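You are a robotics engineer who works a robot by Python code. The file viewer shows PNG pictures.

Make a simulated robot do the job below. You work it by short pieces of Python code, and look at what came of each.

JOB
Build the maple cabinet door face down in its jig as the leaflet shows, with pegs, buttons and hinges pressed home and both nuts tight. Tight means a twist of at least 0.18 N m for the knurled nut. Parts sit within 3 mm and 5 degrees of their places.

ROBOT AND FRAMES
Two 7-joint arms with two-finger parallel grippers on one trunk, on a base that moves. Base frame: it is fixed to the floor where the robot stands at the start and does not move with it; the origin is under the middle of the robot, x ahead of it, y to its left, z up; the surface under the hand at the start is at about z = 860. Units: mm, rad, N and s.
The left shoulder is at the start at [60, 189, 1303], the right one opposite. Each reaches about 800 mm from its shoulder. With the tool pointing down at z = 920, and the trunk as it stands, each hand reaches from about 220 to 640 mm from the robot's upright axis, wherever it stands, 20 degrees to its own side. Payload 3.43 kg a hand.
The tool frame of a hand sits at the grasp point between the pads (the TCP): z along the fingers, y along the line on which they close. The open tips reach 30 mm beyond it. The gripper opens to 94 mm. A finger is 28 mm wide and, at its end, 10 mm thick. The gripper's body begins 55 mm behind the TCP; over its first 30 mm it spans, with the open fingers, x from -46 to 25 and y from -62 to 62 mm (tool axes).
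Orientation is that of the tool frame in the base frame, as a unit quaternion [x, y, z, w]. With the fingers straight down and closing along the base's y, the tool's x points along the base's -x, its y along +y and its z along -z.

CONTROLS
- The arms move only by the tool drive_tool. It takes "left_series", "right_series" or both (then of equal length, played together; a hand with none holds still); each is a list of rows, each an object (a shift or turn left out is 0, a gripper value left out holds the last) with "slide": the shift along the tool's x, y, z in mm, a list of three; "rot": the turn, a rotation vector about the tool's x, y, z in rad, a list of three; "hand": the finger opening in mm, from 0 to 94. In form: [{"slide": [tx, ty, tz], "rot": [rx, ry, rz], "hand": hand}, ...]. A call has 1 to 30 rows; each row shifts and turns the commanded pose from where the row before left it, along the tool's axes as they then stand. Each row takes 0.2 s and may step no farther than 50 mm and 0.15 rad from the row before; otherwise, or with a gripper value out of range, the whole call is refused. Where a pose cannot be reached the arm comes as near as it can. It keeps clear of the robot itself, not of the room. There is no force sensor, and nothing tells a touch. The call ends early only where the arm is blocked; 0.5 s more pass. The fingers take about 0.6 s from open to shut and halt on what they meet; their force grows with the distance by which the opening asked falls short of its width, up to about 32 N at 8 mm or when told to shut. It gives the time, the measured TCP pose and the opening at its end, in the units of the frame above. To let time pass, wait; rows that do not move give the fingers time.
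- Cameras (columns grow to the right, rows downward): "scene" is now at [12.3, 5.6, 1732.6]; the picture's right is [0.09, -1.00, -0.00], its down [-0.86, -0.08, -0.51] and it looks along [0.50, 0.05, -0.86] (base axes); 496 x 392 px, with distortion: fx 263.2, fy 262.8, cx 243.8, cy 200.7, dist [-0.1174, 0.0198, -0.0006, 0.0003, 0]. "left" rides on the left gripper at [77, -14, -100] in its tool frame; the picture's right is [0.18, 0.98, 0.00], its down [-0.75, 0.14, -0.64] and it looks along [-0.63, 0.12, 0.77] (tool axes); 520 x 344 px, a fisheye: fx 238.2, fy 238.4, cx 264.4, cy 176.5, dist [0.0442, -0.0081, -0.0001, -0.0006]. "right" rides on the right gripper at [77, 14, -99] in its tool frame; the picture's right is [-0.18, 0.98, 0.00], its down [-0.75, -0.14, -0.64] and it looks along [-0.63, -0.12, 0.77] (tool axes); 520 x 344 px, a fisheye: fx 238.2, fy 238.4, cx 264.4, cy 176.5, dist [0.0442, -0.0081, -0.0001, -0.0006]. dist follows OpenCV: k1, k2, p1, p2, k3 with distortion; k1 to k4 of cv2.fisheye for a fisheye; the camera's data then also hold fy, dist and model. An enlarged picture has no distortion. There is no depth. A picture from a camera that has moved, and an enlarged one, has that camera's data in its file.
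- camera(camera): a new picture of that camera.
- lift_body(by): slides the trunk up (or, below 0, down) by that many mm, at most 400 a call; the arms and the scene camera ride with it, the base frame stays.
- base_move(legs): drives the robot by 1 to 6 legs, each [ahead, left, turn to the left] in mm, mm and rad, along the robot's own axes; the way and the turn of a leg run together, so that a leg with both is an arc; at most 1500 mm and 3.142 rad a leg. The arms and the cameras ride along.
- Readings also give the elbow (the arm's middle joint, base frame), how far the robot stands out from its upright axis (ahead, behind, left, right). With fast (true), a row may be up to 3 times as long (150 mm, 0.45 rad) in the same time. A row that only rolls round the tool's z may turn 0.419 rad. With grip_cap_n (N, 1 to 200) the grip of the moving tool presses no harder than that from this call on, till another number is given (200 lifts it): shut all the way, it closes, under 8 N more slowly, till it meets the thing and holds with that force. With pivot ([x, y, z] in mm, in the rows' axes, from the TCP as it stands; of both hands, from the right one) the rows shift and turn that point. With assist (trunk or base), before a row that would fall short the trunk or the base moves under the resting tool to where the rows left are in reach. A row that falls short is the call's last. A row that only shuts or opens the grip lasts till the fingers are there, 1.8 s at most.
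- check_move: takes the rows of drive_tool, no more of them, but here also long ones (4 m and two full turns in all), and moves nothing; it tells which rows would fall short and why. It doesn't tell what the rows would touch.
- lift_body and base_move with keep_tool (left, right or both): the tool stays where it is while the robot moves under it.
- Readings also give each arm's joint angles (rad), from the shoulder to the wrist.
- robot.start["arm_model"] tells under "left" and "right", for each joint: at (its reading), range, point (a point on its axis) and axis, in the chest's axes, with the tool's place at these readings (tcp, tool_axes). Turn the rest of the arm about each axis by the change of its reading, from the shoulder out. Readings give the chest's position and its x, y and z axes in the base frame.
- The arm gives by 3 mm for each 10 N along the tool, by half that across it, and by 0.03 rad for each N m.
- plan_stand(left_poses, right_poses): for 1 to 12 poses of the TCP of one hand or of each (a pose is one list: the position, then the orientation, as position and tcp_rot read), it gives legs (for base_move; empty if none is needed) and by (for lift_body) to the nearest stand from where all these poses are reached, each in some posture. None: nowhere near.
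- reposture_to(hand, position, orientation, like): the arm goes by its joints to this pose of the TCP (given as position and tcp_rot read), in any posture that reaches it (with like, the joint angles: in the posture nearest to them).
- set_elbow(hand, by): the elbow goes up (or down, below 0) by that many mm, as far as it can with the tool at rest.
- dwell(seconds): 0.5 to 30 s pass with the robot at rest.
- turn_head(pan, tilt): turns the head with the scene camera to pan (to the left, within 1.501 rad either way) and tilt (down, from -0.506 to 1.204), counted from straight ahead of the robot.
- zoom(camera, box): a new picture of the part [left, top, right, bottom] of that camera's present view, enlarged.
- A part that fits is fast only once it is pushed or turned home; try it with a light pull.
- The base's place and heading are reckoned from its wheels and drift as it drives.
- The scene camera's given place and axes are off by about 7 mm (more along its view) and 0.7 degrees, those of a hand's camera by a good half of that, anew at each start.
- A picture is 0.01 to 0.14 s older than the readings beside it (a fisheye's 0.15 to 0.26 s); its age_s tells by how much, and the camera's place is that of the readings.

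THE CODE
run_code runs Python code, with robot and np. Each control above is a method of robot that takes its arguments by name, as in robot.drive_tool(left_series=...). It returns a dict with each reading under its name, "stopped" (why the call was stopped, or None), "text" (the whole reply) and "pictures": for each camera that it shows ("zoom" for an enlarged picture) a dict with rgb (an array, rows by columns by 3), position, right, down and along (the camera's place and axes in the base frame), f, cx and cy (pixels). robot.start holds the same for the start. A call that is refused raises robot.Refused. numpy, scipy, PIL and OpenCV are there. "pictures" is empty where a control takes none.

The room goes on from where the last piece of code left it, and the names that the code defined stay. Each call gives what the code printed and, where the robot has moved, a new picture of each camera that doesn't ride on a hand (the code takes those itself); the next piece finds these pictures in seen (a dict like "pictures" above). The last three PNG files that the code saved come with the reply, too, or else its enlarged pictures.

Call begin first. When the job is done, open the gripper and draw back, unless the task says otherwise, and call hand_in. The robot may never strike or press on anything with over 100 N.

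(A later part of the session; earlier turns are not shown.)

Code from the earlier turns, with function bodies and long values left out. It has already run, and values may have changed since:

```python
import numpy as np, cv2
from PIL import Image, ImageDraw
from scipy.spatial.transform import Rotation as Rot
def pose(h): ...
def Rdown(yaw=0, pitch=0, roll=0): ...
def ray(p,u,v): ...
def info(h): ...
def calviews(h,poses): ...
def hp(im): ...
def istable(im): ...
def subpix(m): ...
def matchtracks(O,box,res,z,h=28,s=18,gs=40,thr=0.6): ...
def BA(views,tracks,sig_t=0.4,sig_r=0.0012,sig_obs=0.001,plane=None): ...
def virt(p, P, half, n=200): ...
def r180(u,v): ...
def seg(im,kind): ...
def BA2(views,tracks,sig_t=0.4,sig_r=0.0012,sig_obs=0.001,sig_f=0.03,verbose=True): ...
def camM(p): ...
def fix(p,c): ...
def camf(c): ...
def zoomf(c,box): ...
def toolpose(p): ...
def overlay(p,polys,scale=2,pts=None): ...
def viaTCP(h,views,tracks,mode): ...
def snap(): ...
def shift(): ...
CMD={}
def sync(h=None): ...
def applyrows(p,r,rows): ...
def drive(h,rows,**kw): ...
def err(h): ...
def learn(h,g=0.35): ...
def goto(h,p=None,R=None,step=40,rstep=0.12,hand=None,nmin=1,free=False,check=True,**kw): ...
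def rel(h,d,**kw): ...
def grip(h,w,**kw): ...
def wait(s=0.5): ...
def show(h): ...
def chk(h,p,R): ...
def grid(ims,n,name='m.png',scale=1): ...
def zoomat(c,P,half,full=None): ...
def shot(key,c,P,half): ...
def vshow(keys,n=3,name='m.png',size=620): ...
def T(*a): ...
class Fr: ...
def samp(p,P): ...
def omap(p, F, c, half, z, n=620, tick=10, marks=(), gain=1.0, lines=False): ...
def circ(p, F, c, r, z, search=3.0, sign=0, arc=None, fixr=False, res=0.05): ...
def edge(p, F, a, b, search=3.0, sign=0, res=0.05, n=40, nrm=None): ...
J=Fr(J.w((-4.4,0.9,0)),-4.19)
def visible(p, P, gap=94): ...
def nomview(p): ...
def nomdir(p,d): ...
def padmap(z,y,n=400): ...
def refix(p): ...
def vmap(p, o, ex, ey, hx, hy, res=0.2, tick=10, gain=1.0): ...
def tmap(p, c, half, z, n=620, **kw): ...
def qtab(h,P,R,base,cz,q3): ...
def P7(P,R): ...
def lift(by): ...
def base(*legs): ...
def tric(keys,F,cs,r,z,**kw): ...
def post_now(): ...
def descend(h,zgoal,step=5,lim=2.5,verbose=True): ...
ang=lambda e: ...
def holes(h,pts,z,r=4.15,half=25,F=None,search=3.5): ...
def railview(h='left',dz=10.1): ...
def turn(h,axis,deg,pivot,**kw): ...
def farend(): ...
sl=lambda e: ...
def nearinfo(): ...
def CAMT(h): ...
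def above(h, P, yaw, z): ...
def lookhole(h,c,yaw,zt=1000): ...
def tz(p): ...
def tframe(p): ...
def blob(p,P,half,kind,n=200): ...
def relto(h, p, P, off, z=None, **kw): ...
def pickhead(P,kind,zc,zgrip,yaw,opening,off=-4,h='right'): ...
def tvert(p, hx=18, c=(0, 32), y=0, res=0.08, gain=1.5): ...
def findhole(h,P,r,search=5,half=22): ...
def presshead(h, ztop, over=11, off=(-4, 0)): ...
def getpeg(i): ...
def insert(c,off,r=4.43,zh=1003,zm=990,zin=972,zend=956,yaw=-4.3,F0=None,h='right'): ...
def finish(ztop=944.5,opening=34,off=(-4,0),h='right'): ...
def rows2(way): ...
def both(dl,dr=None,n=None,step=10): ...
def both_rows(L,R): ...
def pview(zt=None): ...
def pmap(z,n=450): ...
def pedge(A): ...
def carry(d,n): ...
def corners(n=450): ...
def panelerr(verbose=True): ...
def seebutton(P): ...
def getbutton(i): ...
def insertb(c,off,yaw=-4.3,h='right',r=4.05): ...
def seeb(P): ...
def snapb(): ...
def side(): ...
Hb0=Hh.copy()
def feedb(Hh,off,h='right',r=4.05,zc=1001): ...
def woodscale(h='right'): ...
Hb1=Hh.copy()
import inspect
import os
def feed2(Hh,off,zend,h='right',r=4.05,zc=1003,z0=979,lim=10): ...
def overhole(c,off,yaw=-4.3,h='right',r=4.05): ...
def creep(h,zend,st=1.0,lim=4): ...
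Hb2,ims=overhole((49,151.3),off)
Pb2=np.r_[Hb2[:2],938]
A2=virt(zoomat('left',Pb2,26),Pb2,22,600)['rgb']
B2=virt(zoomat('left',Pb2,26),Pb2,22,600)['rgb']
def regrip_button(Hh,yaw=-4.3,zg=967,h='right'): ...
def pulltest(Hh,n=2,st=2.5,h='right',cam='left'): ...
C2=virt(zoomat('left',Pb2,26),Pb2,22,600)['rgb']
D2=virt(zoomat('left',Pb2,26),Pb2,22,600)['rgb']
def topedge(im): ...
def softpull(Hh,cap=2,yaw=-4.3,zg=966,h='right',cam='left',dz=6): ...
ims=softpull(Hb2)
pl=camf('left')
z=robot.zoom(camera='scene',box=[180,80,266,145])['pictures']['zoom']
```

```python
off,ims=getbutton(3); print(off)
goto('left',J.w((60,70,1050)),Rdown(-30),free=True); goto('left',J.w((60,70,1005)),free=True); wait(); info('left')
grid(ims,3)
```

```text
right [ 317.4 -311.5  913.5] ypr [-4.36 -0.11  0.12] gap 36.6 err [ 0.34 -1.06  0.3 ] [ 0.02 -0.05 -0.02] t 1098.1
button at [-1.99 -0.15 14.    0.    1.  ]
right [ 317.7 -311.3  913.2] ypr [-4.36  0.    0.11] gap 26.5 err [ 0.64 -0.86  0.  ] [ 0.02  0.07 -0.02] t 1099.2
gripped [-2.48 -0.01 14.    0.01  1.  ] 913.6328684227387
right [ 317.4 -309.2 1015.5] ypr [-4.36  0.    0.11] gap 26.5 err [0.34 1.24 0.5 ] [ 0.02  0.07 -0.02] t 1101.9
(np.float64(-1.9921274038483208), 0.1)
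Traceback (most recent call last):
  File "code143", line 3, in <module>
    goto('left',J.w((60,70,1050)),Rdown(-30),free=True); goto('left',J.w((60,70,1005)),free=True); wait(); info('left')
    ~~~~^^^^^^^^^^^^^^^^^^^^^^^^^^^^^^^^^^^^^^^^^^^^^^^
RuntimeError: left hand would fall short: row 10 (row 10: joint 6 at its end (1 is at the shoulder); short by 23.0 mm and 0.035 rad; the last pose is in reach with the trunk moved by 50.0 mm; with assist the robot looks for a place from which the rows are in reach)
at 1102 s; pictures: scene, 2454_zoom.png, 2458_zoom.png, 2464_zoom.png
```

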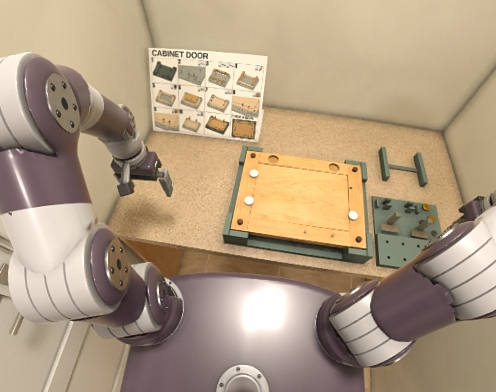

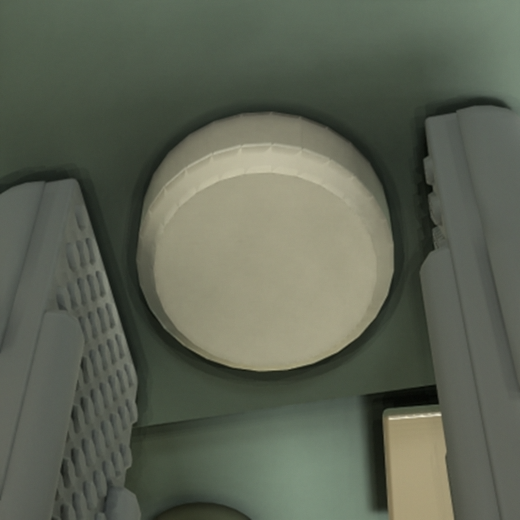

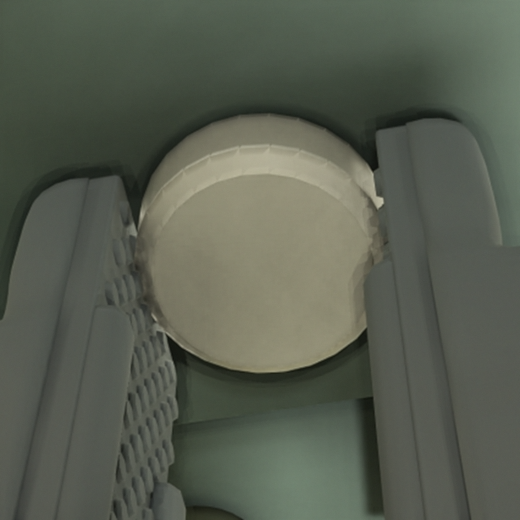

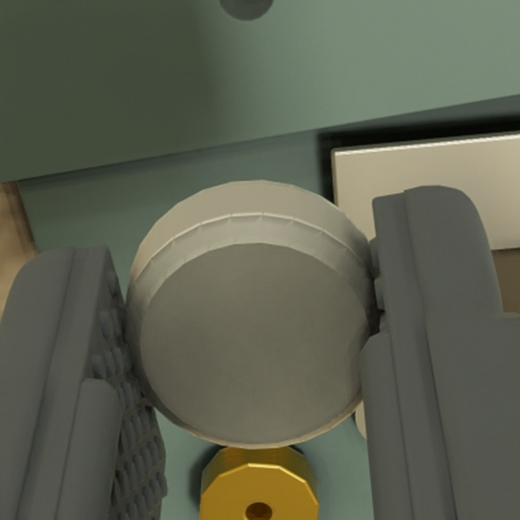

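```python
grid(ims,3,'g.png')
print(chk('left',J.w((0,70,1020)),Rdown(-20)))
goto('left',J.w((0,90,1025)),Rdown(-20),free=True); goto('left',J.w((0,70,1000)),free=True); wait(); info('left')
off=(-2.5,0.1)
Hb3,ims=overhole((46,-154.2),off)
grid(ims,2)
```

```text
every row is in reach
   q [-0.572, 0.62, 0.396, 1.337, 0.003, 0.789, 0.23] elbow [267.0, 300.6, 1373.4] chest [1.2, 243.1, 1188.7] out [504.0, 230.0, 277.0, 609.0]
right [ 479.4  -45.  1015.2] ypr [-4.36  0.    0.11] gap 26.5 err [0.23 0.09 0.1 ] [ 0.07 -0.   -0.04] t 1108.0
   q [0.23, 0.476, 0.463, 1.452, 0.005, 0.747, -0.166] elbow [274.8, 7.5, 1394.7] chest [1.3, 245.3, 1188.3] out [532.0, 230.0, 278.0, 337.0]
hole [-2.76 -2.09  4.05  0.    1.  ]
in J [  46.28 -155.32  934.  ]
  hole [-2.65  1.37  4.05  0.    1.  ]
  hole [-2.57  0.49  4.05  0.    1.  ]
at 1110 s; pictures: scene, g.png, m.png
```

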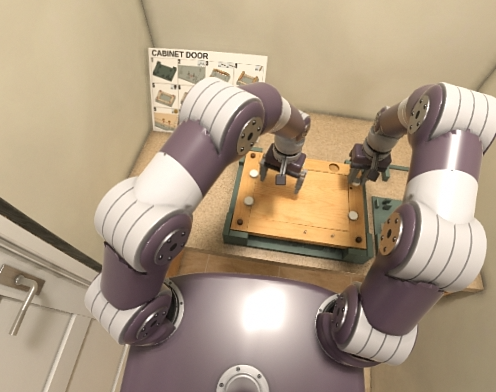

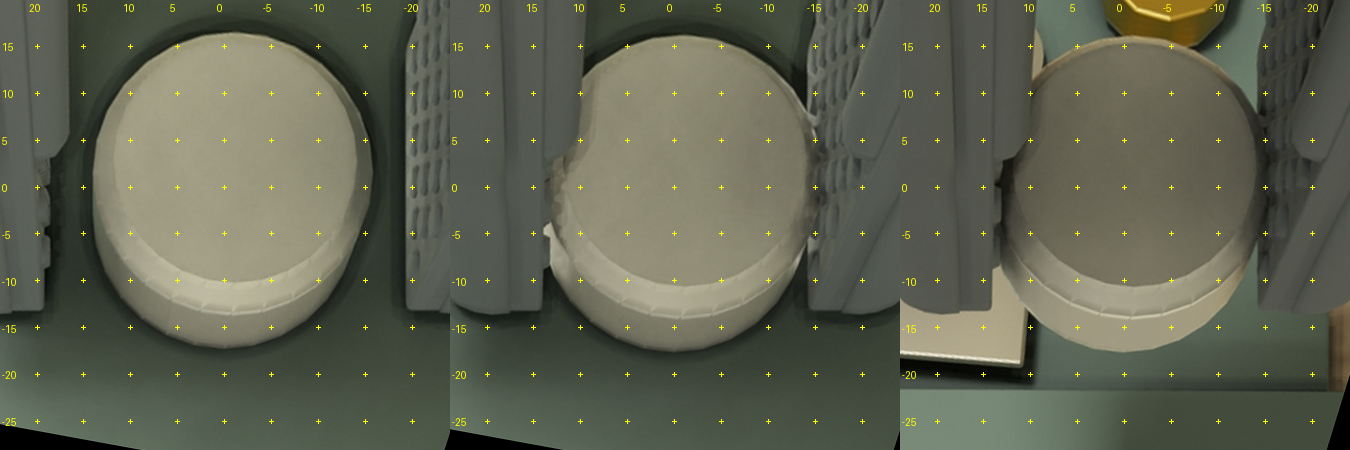

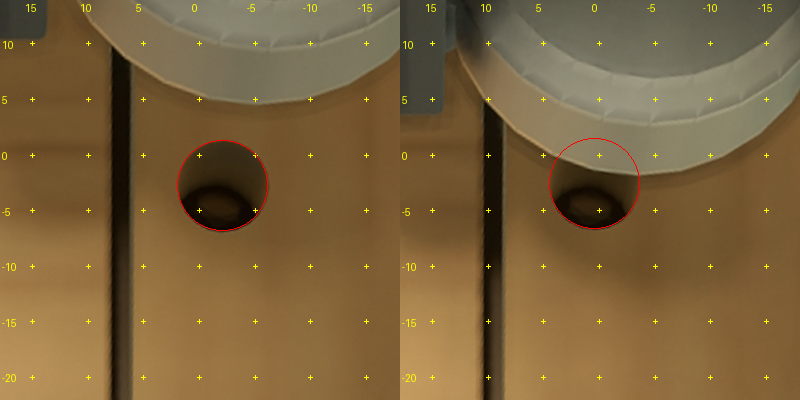

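```python
rel('right',(0,0,979-CMD['right'][0][2]),step=4); wait()
creep('right',970.5)
Pb3=np.r_[Hb3[:2],938]
ims=[virt(zoomat('left',Pb3,30),Pb3,26,550)['rgb']]
if err('right')[0][2]<2.5:
    grip('right',42); wait()
    ims.append(virt(zoomat('left',Pb3,30),Pb3,26,550)['rgb'])
    rel('right',(0,0,20),step=7); wait()
    ims.append(virt(zoomat('left',Pb3,30),Pb3,26,550)['rgb'])
grid(ims,3)
```

```text
[(978.6, 0.6), (977.2, 0.2), (976.6, 0.6), (975.7, 0.7), (975.6, 1.6), (975.4, 2.4), (972.5, 0.5), (971.7, 0.7), (971.5, 1.0)]
at 1124 s; pictures: scene, m.png
```

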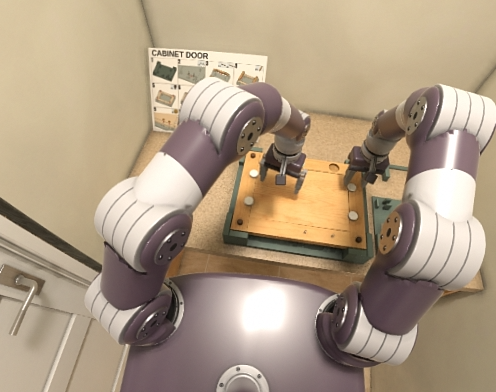

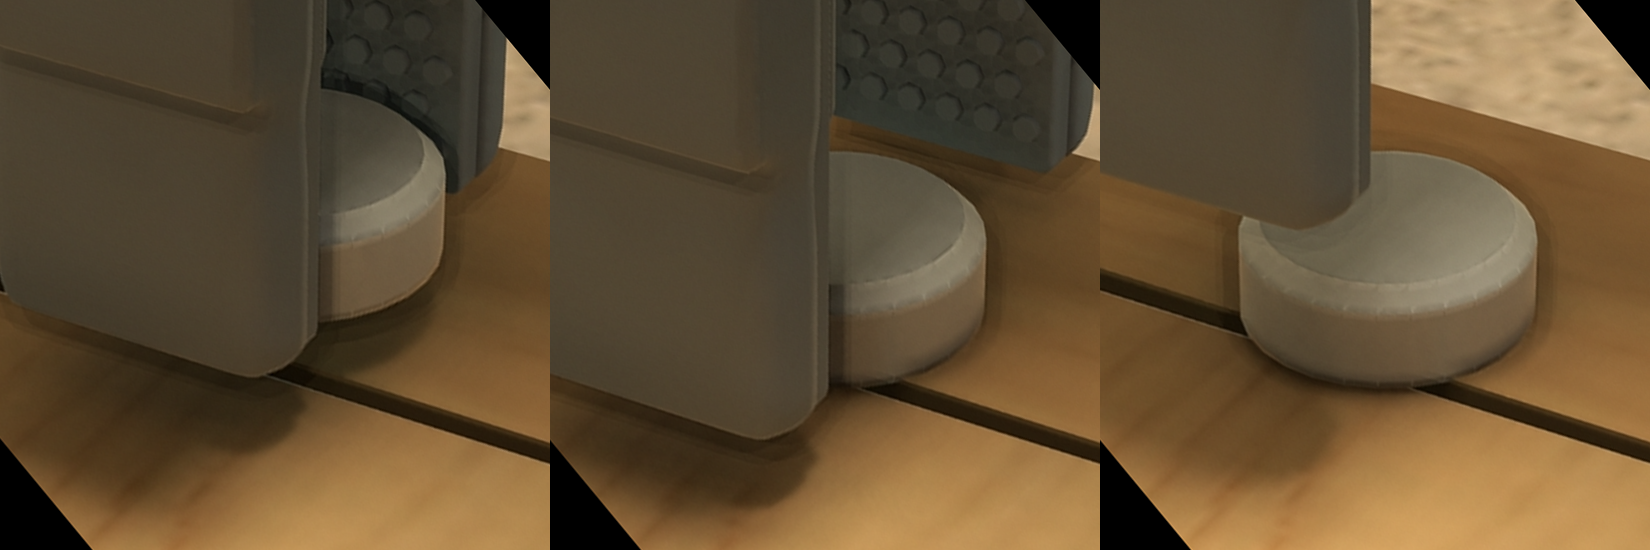

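```python
presshead('right',943.8,off=(-2.5,0))
ims3=softpull(Hb3,dz=8)
rel('right',(0,0,-7),step=2); wait(); grip('right',38,grip_cap_n=200); wait()
ims1=softpull(Hb1,dz=8)
grid(ims3+ims1,3)
```

```text
press (z, give): [(np.float64(974.1), np.float64(0.3)), (np.float64(973.7), np.float64(2.9)), (np.float64(973.7), np.float64(5.9)), (np.float64(973.6), np.float64(10.8))]
[-4.79  0.61 14.    0.    0.97]
[-4.77  0.57 14.    0.    0.97]
[-4.61 -0.38 14.    0.01  1.  ]
right [479.5 -46.7 966.7] ypr [-4.13  0.22 -0.12] gap 27.3 err [-1.06 -1.01  0.7 ] [-0.21  0.2   0.17] t 1142.7
right [478.8 -47.2 970.4] ypr [-4.24  0.22 -0.12] gap 27.3 err [-1.76 -1.51  0.4 ] [-0.21  0.2   0.05] t 1144.2
right [479.  -45.8 974.1] ypr [-4.24  0.22 -0.12] gap 27.3 err [-1.56 -0.11  0.1 ] [-0.21  0.2   0.05] t 1145.6
[-3.77 -0.8  14.    0.01  1.  ]
[-3.79  0.3  14.    0.03  1.  ]
right [379.1 -38.6 967.8] ypr [-4.24  0.13  0.34] gap 27.4 err [-0.85  0.19  1.8 ] [0.34 0.15 0.09] t 1158.1
right [379.6 -39.3 968.3] ypr [-4.36 -0.22  0.12] gap 27.6 err [-0.35 -0.51 -1.7 ] [ 0.09 -0.18 -0.02] t 1159.8
right [379.2 -36.7 971.9] ypr [-4.36 -0.22  0.12] gap 27.6 err [-0.75  2.09 -2.1 ] [ 0.09 -0.18 -0.02] t 1161.1
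at 1161 s; pictures: scene, m.png
```

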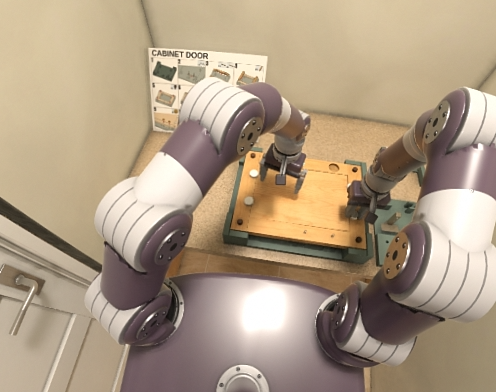

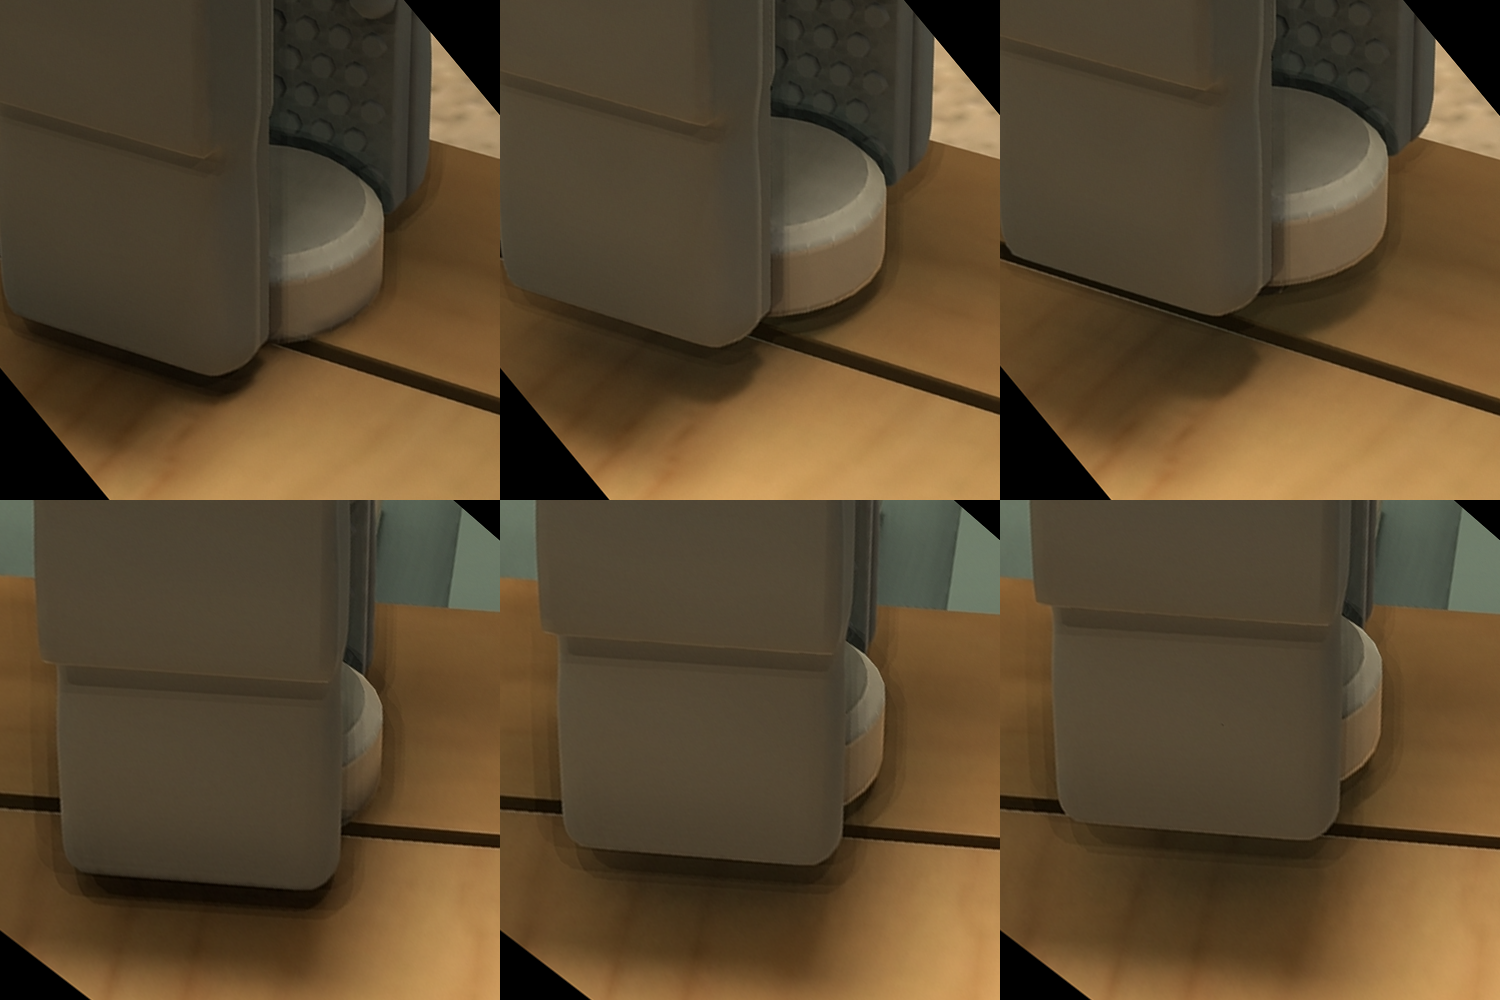

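```python
rel('right',(0,0,-7),step=2); wait(); grip('right',38,grip_cap_n=200); wait()
rel('right',(0,0,1015-CMD['right'][0][2]),step=15); wait()
fs=sorted(os.listdir('pics'),key=lambda s:(int(s.split('_')[0]) if s.split('_')[0].isdigit() else -1)); print(len(fs)); print(fs[:60])
sc=[f for f in fs if 'scene' in f and f.endswith('.png')]; print(len(sc),sc[:5],sc[-5:])
print(robot.start.keys())
```

```text
1998
['000_scene.png', '000_left.json', '000_left.png', '000_scene.json', '000_right.png', '000_right.json', '001_scene.png', '001_scene.json', '002_left.png', '002_left.json', '003_right.png', '003_right.json', '004_zoom.png', '004_zoom.json', '006_scene.png', '006_scene.json', '007_left.json', '007_left.png', '009_zoom.png', '009_zoom.json', '010_zoom.json', '010_zoom.png', '011_scene.png', '011_scene.json', '012_zoom.json', '012_zoom.png', '013_zoom.json', '013_zoom.png', '014_zoom.json', '014_zoom.png', '015_zoom.json', '015_zoom.png', '016_zoom.json', '016_zoom.png', '017_zoom.json', '017_zoom.png', '018_zoom.png', '018_zoom.json', '019_zoom.json', '019_zoom.png', '020_zoom.png', '020_zoom.json', '026_left.json', '026_left.png', '027_scene.png', '027_scene.json', '030_left.png', '030_left.json', '031_scene.json', '031_scene.png', '032_zoom.json', '032_zoom.png', '033_zoom.png', '033_zoom.json', '037_left.json', '037_left.png', '038_zoom.json', '038_zoom.png', '039_zoom.json', '039_zoom.png']
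121 ['000_scene.png', '001_scene.png', '006_scene.png', '011_scene.png', '027_scene.png'] ['2438_scene.png', '2466_scene.png', '2486_scene.png', '2517_scene.png', '2603_scene.png']
dict_keys(['stopped', 'text', 'time_s', 'left_position', 'left_tcp_rot', 'left_finger_gap', 'left_joint angles', 'left_elbow', 'right_position', 'right_tcp_rot', 'right_finger_gap', 'right_joint angles', 'right_elbow', 'trunk travel left (down, up)', 'robot x, y, heading', 'stands out', 'chest position', 'chest axes', 'head pan, tilt', 'pictures', 'arm_model'])
at 1166 s; pictures: scene
```

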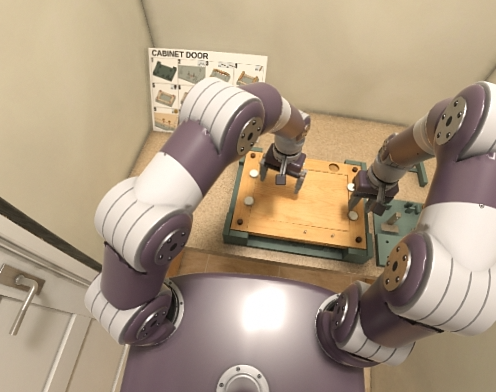

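```python
def sheet(names,n,w,name):
    ims=[]
    for f in names:
        im=Image.open('pics/'+f).convert('RGB'); im.thumbnail((w,w)); 
        if im.width<w: im=im.resize((w,int(im.height*w/im.width)),Image.BICUBIC)
        c=Image.new('RGB',(w,int(w*0.8))); im.thumbnail((w,int(w*0.8))); c.paste(im,(0,0)); ImageDraw.Draw(c).text((3,3),f,fill=(255,0,0)); ims.append(np.array(c))
    grid(ims,n,name)
png=[f for f in fs if f.endswith('.png')]
sheet([f for f in png if int(f.split('_')[0]) in (6,9,10,11,12,13,14,15,16,17,18,19)],4,490,'m.png')
sheet([f for f in png if 20<=int(f.split('_')[0])<=60][:16],4,490,'g.png')
```

```text
at 1166 s; pictures: m.png, g.png
```

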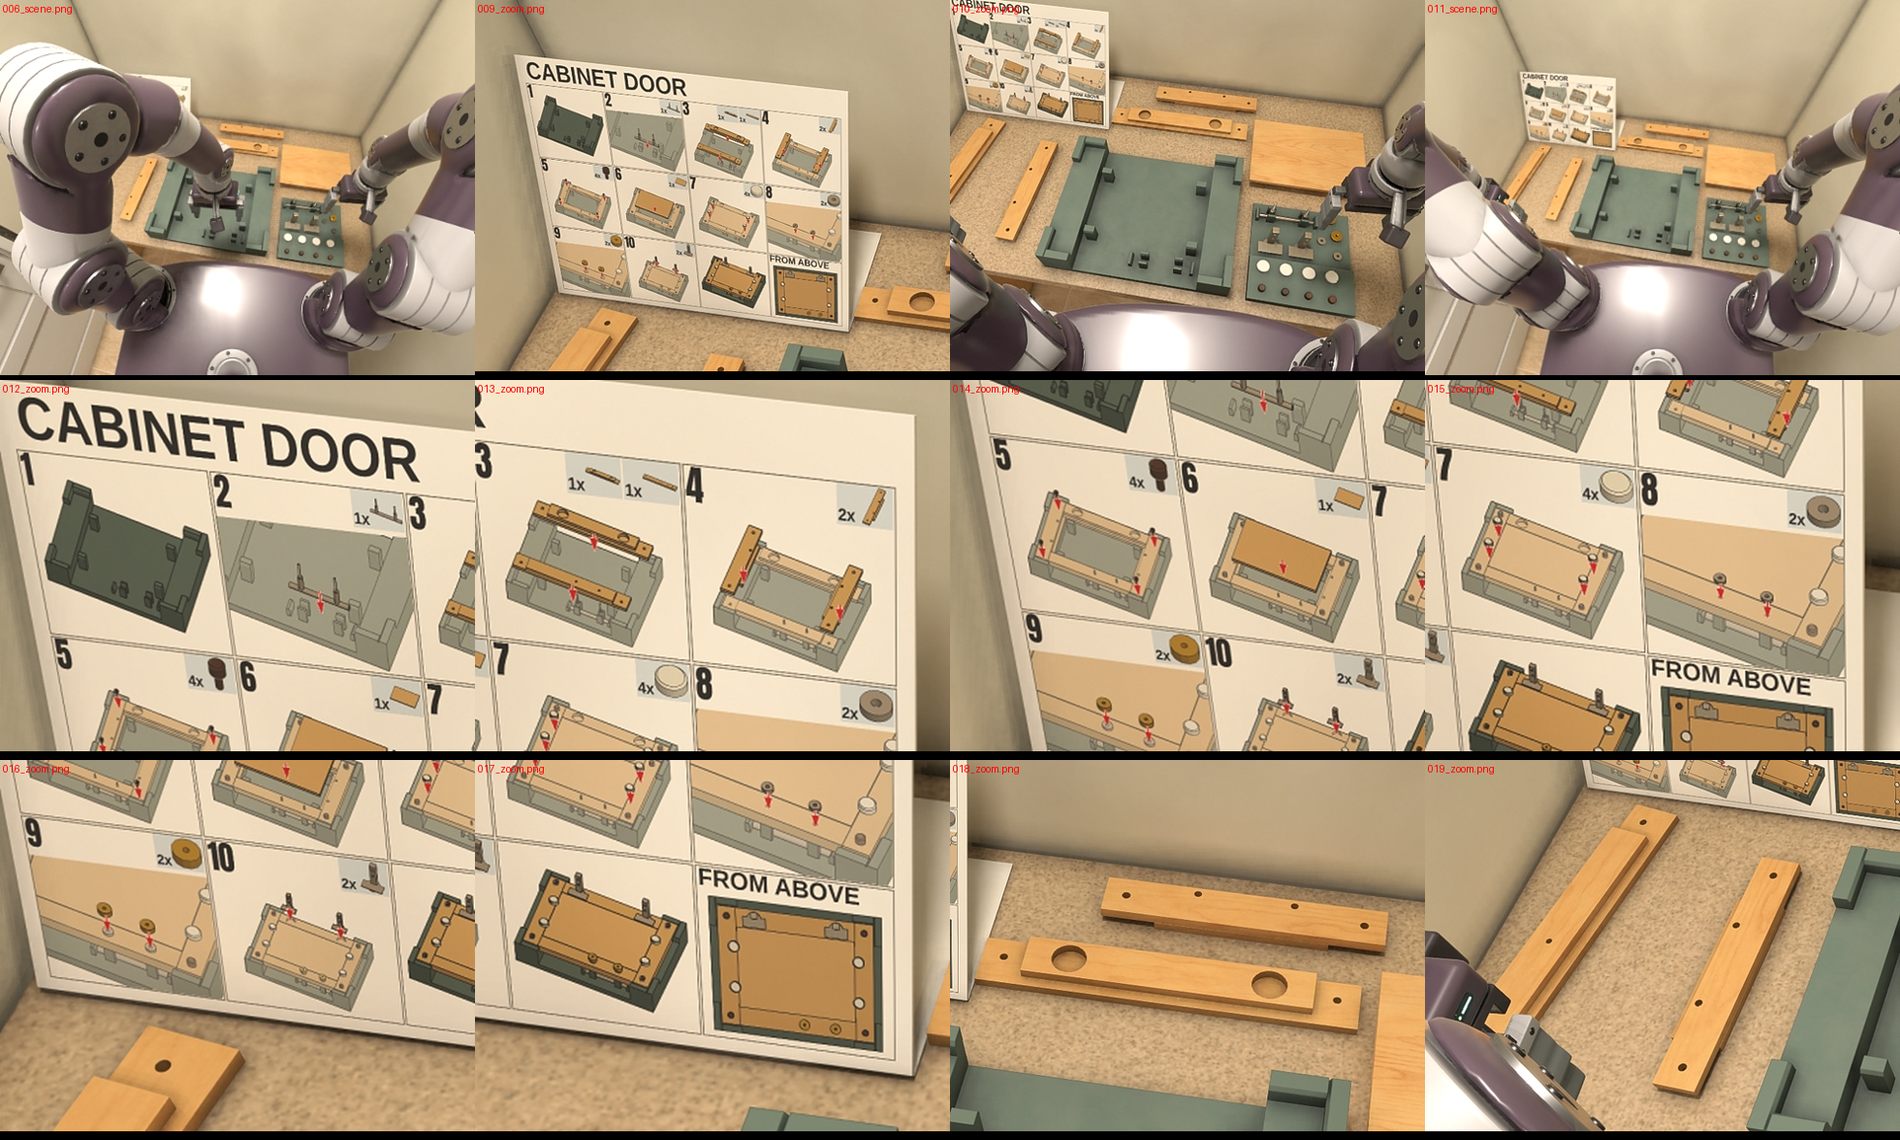

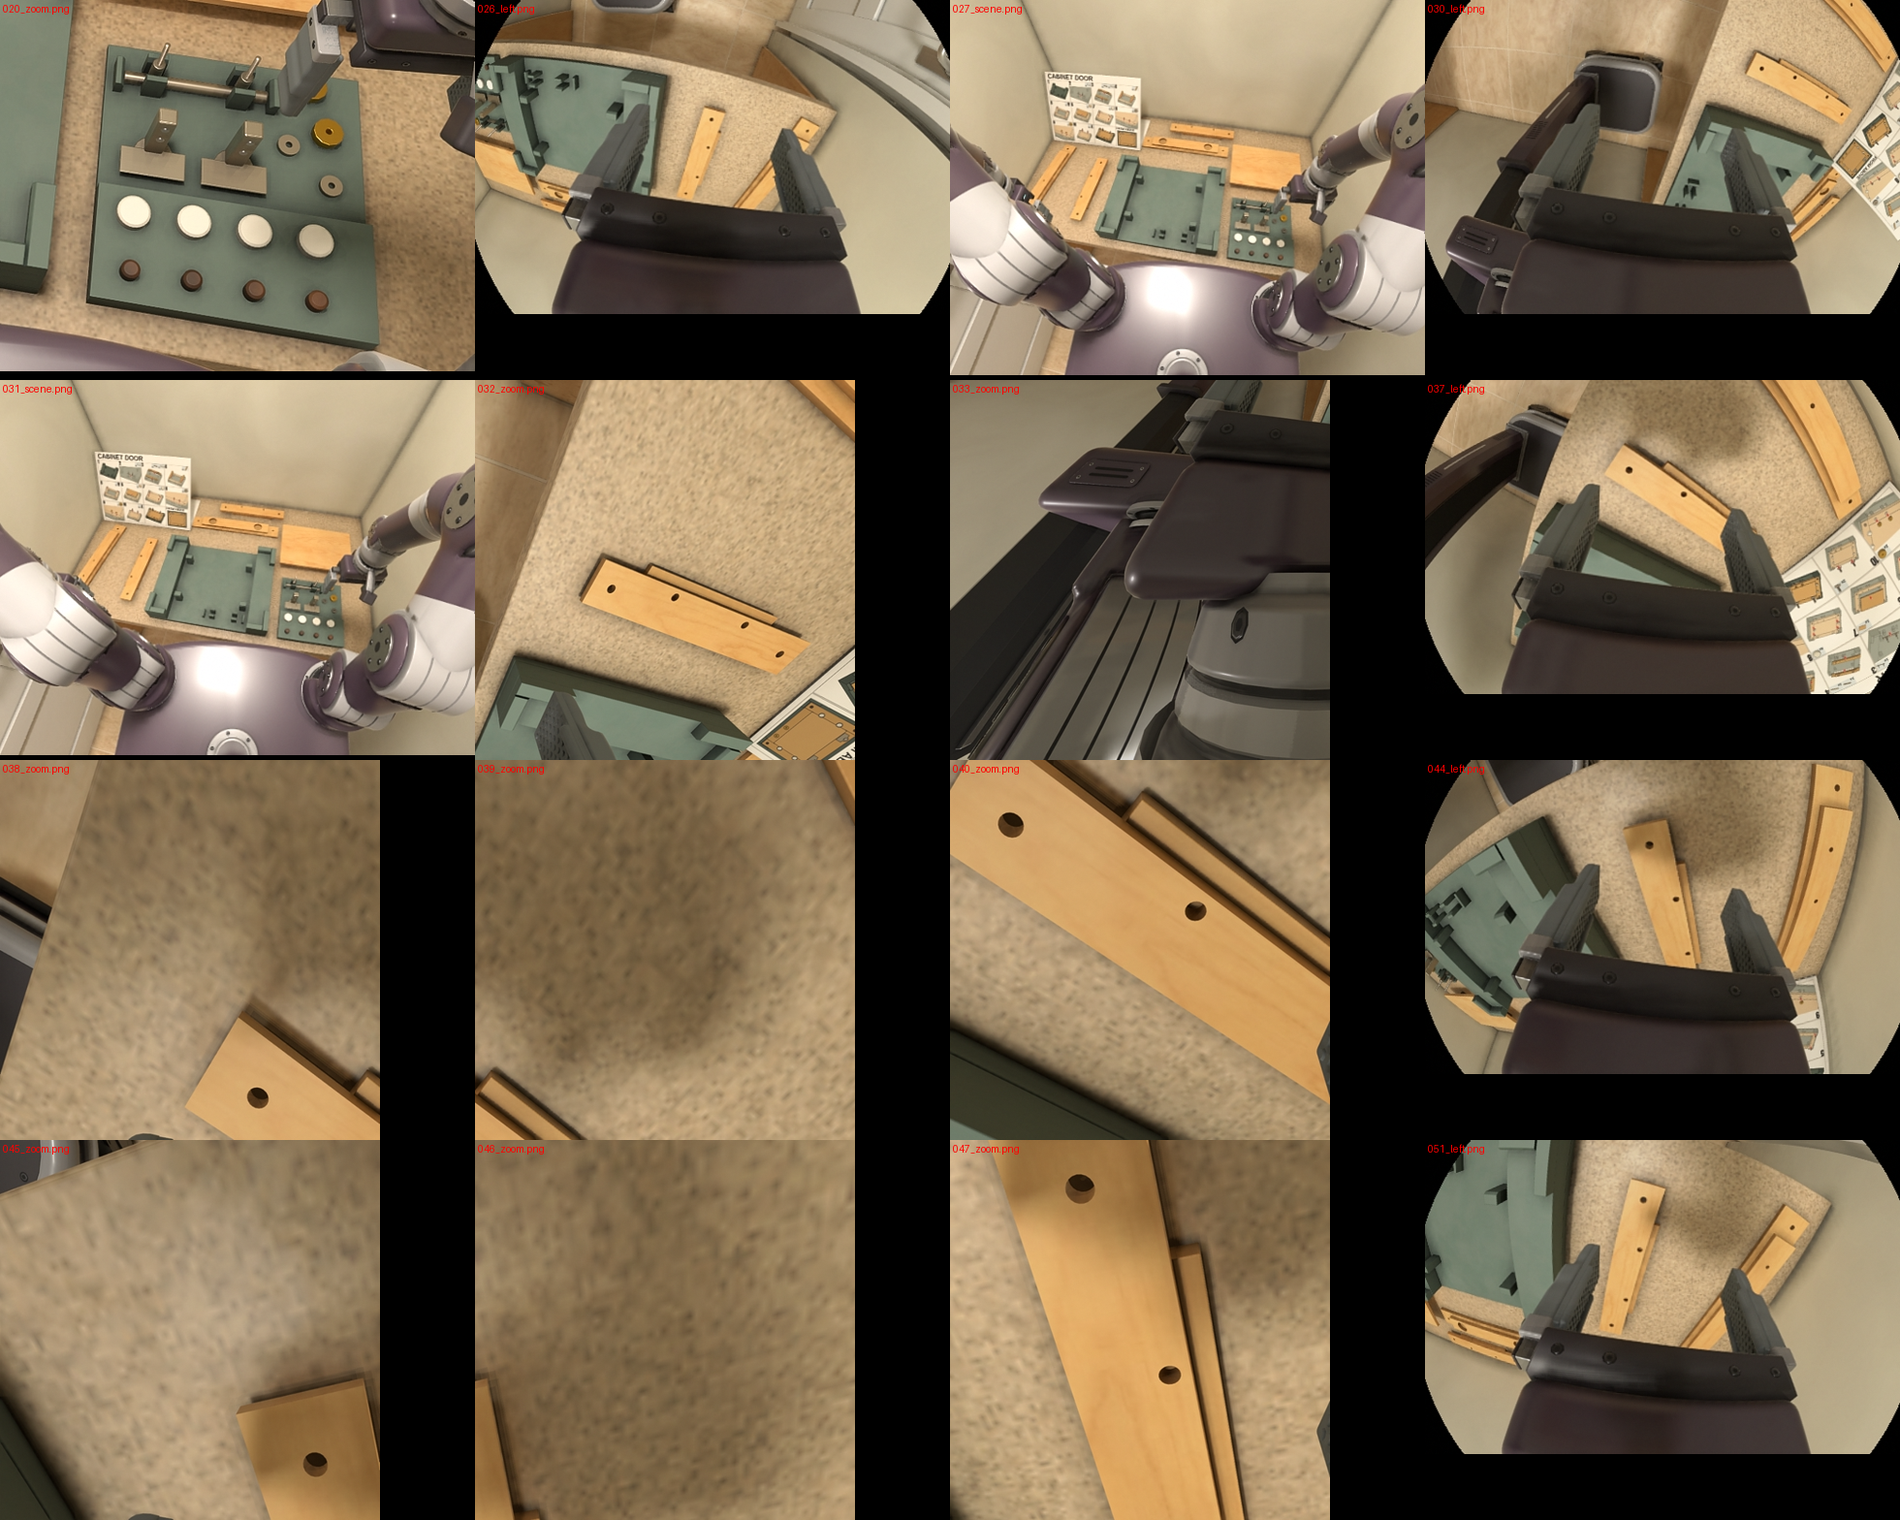

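```python
goto('left',J.w((0,70,1030)),free=True); goto('left',[350,520,1070],Rdown(0),free=True); wait()
ims=[]
PEG=[J.w((-123.5,165.5,939)),J.w((122,166,939)),J.w((-127,-168.5,939)),J.w((119,-169.5,939))]
goto('right',J.w((0,-20,1030)),Rdown(0),free=True); goto('right',J.w((20,0,1000)),Rdown(0),free=True); wait()
for P in PEG:
    try:
        z=zoomat('right',P,24); ims.append(virt(z,P,20,480)['rgb'])
    except Exception as e: print(e)
for P in PEG[:2]:
    try:
        z=zoomat('left',P,24); ims.append(virt(z,P,20,480)['rgb'])
    except Exception as e: print(e)
grid(ims,4)
```

```text
-27.630768089686484 is not a number from 0 to 344
at 1172 s; pictures: scene, m.png
```

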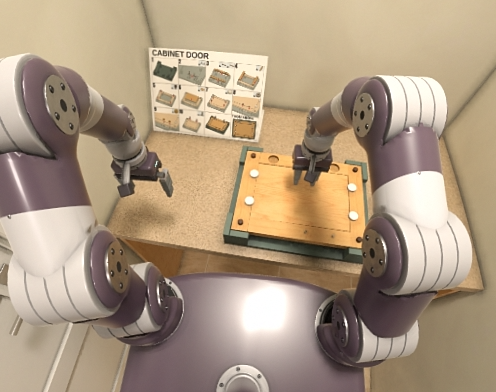

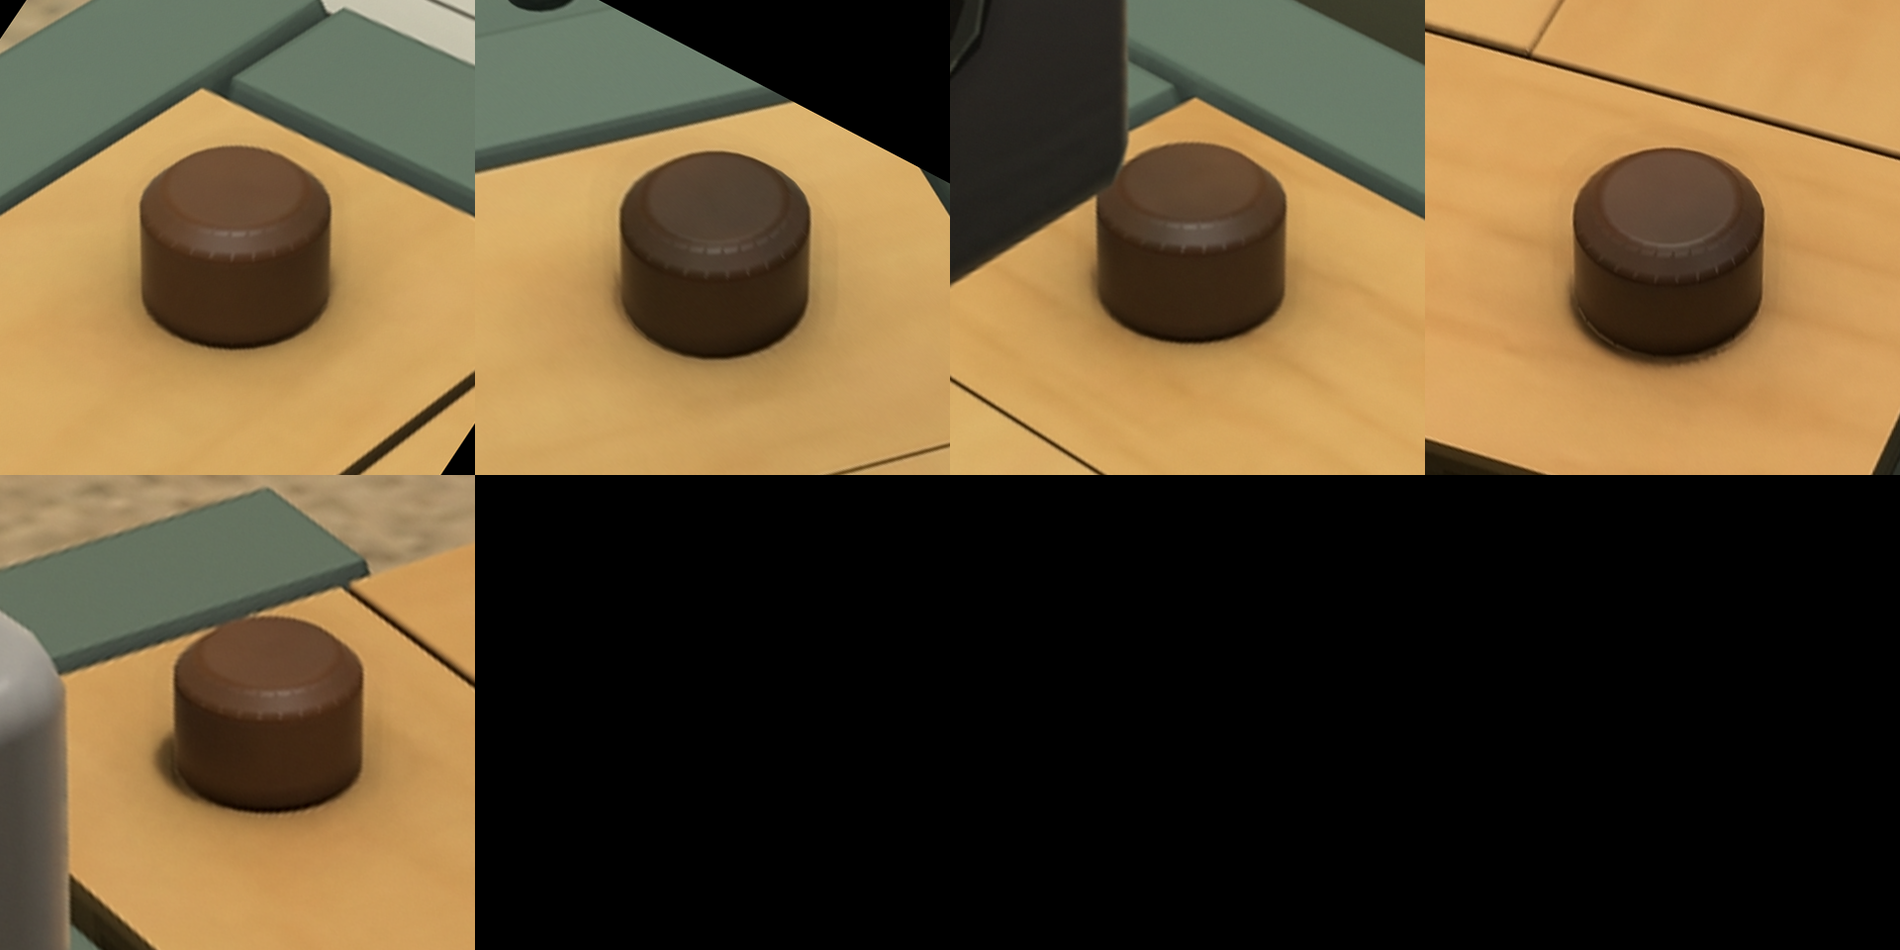

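```python
def seepeg(P):
    z=zoomat('right',P,24); Q,ar=blob(z,P,20,'p'); return z,Q,ar
P=J.w((-123.5,165.5,941)); Y=Fr(P,-4.3)
goto('right',np.r_[CMD['right'][0][:2],1020],free=True)
goto('right',Y.w((4,0,1020)),Rdown(-4.3),hand=30,free=True); goto('right',Y.w((4,0,992)),free=True,step=15); wait()
z,Q,ar=seepeg(P); print(Q,ar); relto('right',z,Q,(-4,0),980,step=6); wait()
z,Q,ar=seepeg(Q); print(Q,ar); relto('right',z,Q,(-4,0),966.5,step=6); wait()
z,Q,ar=seepeg(Q); print(Q,ar,tframe(z).l(Q)); 
grid([tmap(z,(-4,0),22,941,500,tick=5)],1)
```

```text
[329.67 285.83 941.  ] 1450.6000000000004
[327.95 285.65 941.  ] 1365.9200000000003
[326.2  286.66 941.  ] 1253.0000000000002 [ -6.23  -0.25 941.  ]
at 1180 s; pictures: scene, m.png
```

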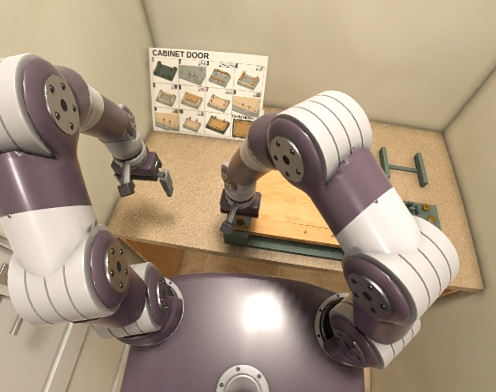

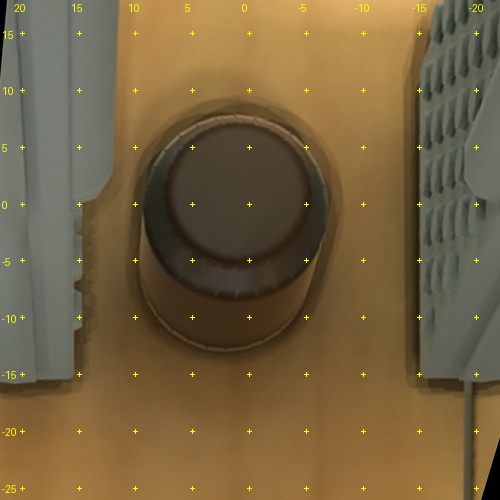

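```python
rel('right',Fr((0,0),-4.3).v((0,1.3,0)),nmin=2); wait()
grip('right',0,grip_cap_n=2); wait(1.0); show('right')
Pp=J.w((-122,166.5,940)); ims=[virt(zoomat('left',Pp,30),Pp,26,500)['rgb']]
for k in range(2):
    rel('right',(0,0,4),nmin=3); wait(); show('right'); ims.append(virt(zoomat('left',Pp,30),Pp,26,500)['rgb'])
grid(ims,3)
```

```text
right [332.7 286.5 966.5] ypr [-4.24  0.24  0.22] gap 15.5 err [-0.25 -0.51  0.  ] [0.35 0.28 0.12] t 1183.2
right [331.6 286.1 970.2] ypr [-4.24  0.35  0.1 ] gap 15.5 err [-1.35 -0.91 -0.3 ] [0.24 0.4  0.12] t 1185.0
right [331.7 284.4 975.6] ypr [-4.13  0.11 -0.  ] gap 0.1 err [-1.25 -2.61  1.1 ] [0.11 0.18 0.23] t 1186.7
at 1187 s; pictures: scene, m.png
```

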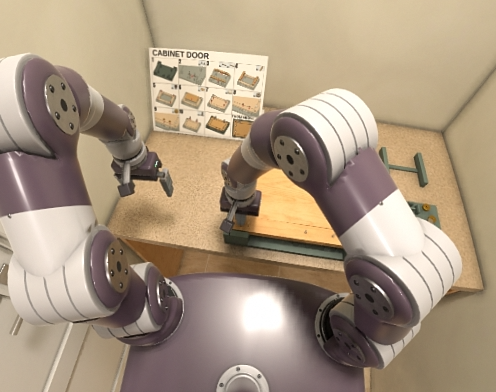

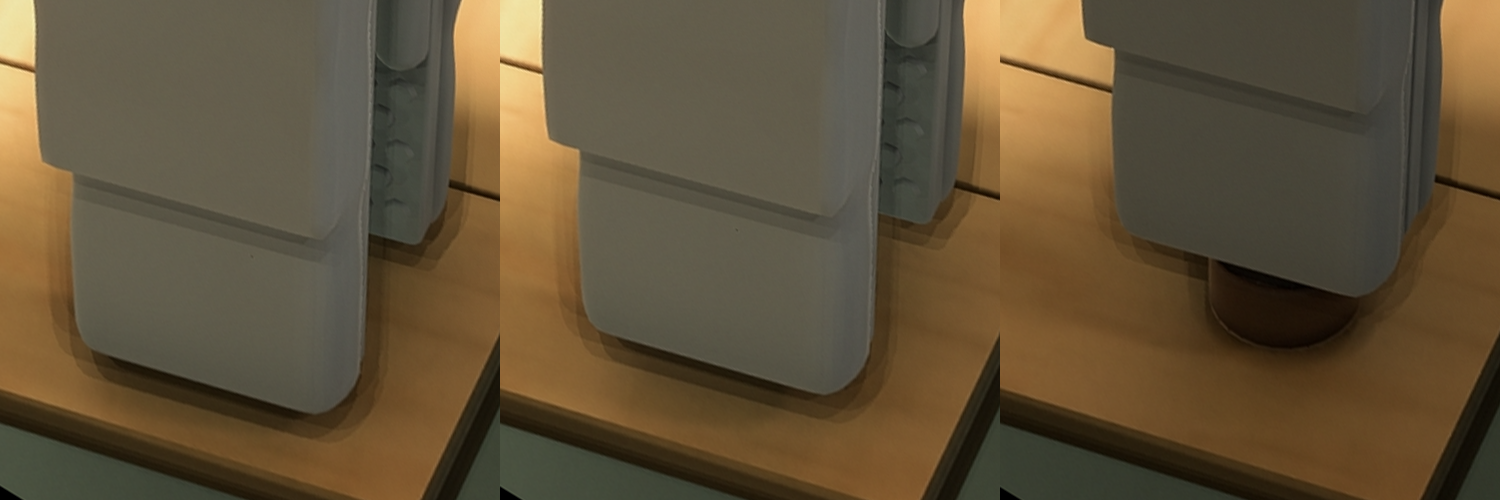

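```python
rel('right',(0,0,15),step=8); grip('right',40,grip_cap_n=200); wait()
regrip_button(Hb0,zg=967)
rel('right',(0,0,15),step=3); rel('right',(0,0,40),step=20); wait()
pl=camf('left')
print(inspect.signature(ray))
for uv in [(60,250),(50,280),(80,290),(70,270),(40,220),(90,310)]:
    r=ray(pl,uv); print(uv,r)
```

```text
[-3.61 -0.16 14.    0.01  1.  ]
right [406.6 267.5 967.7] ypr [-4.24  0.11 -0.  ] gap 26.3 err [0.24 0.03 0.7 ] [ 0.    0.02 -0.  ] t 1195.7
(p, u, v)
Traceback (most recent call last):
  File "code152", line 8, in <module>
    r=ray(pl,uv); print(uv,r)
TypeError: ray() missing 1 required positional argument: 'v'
at 1198 s; pictures: scene, 2677_zoom.png, 2681_zoom.png, 2685_zoom.png
```

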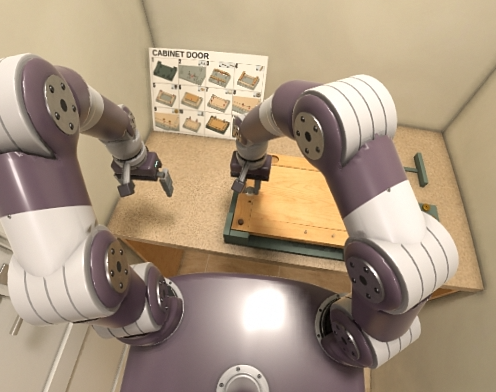

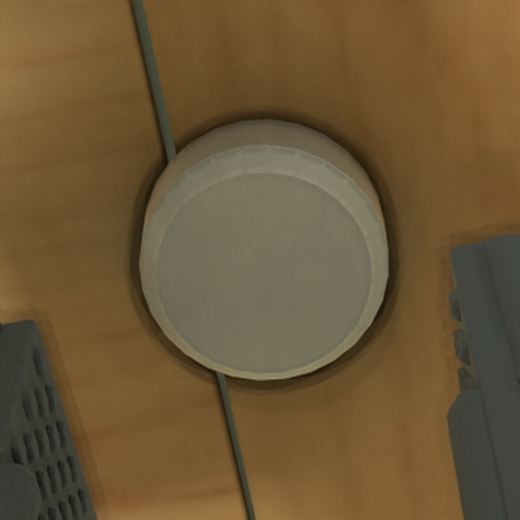

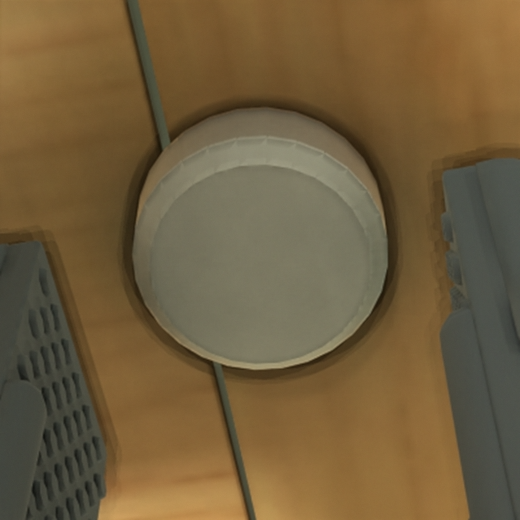

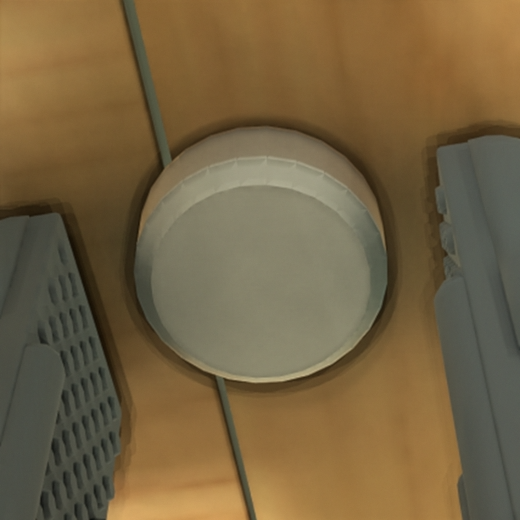

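```python
print(pl['position'])
for uv in [(60,250),(50,280),(80,290),(70,270),(40,220),(90,310)]:
    r=ray(pl,*uv); print(uv,r)
for P in ([420,330,1130],[440,330,1140],[420,330,1160]):
    print(P,chk('right',P,Rdown(0)))
```

```text
[ 264.09  507.63 1174.23]
(60, 250) (array([ 264.09,  507.63, 1174.23]), array([ 0.73, -0.6 , -0.31]))
(50, 280) (array([ 264.09,  507.63, 1174.23]), array([ 0.77, -0.61, -0.2 ]))
(80, 290) (array([ 264.09,  507.63, 1174.23]), array([ 0.83, -0.51, -0.22]))
(70, 270) (array([ 264.09,  507.63, 1174.23]), array([ 0.79, -0.56, -0.27]))
(40, 220) (array([ 264.09,  507.63, 1174.23]), array([ 0.64, -0.68, -0.35]))
(90, 310) (array([ 264.09,  507.63, 1174.23]), array([ 0.87, -0.47, -0.17]))
[420, 330, 1130] right hand would fall short: row 2 (row 2: joint 6 at its end (1 is at the shoulder); short by 26.0 mm and 0.017 rad; the last pose is in reach with the trunk moved by 50.0 mm; with assist the robot looks for a place from which the rows are in reach)
[440, 330, 1140] right hand would fall short: row 2 (row 2: joint 6 at its end (1 is at the shoulder); short by 45.0 mm and 0.017 rad; the last pose is in reach with the trunk moved by 100.0 mm; with assist the robot looks for a place from which the rows are in reach)
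[420, 330, 1160] right hand would fall short: row 2 (row 2: joint 6 at its end (1 is at the shoulder); short by 54.0 mm and 0.017 rad; the last pose is in reach with the trunk moved by 100.0 mm; with assist the robot looks for a place from which the rows are in reach)
at 1198 s; pictures: scene
```

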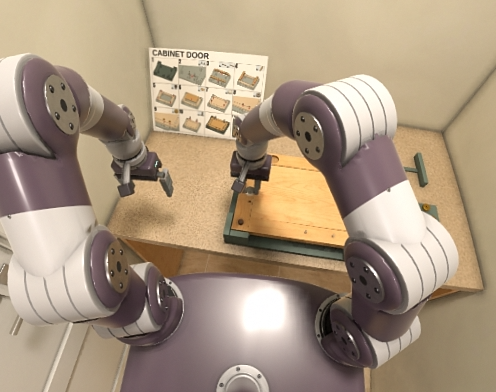

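```python
goto('left',[350,530,950],Rdown(-12),free=True)
Rt=Rot.from_rotvec([np.radians(20),0,0])*Rdown(-4.3); print(Rt.apply([0,0,1]))
goto('right',[430,310,1050],Rt,free=True); wait()
t,R=pose('right'); Pq=t+R.apply([4,0,35]); z=zoomat('left',Pq,28); 
grid([virt(z,Pq,24,800)['rgb']],1)
```

```text
[ 0.    0.34 -0.94]
at 1202 s; pictures: scene, m.png
```

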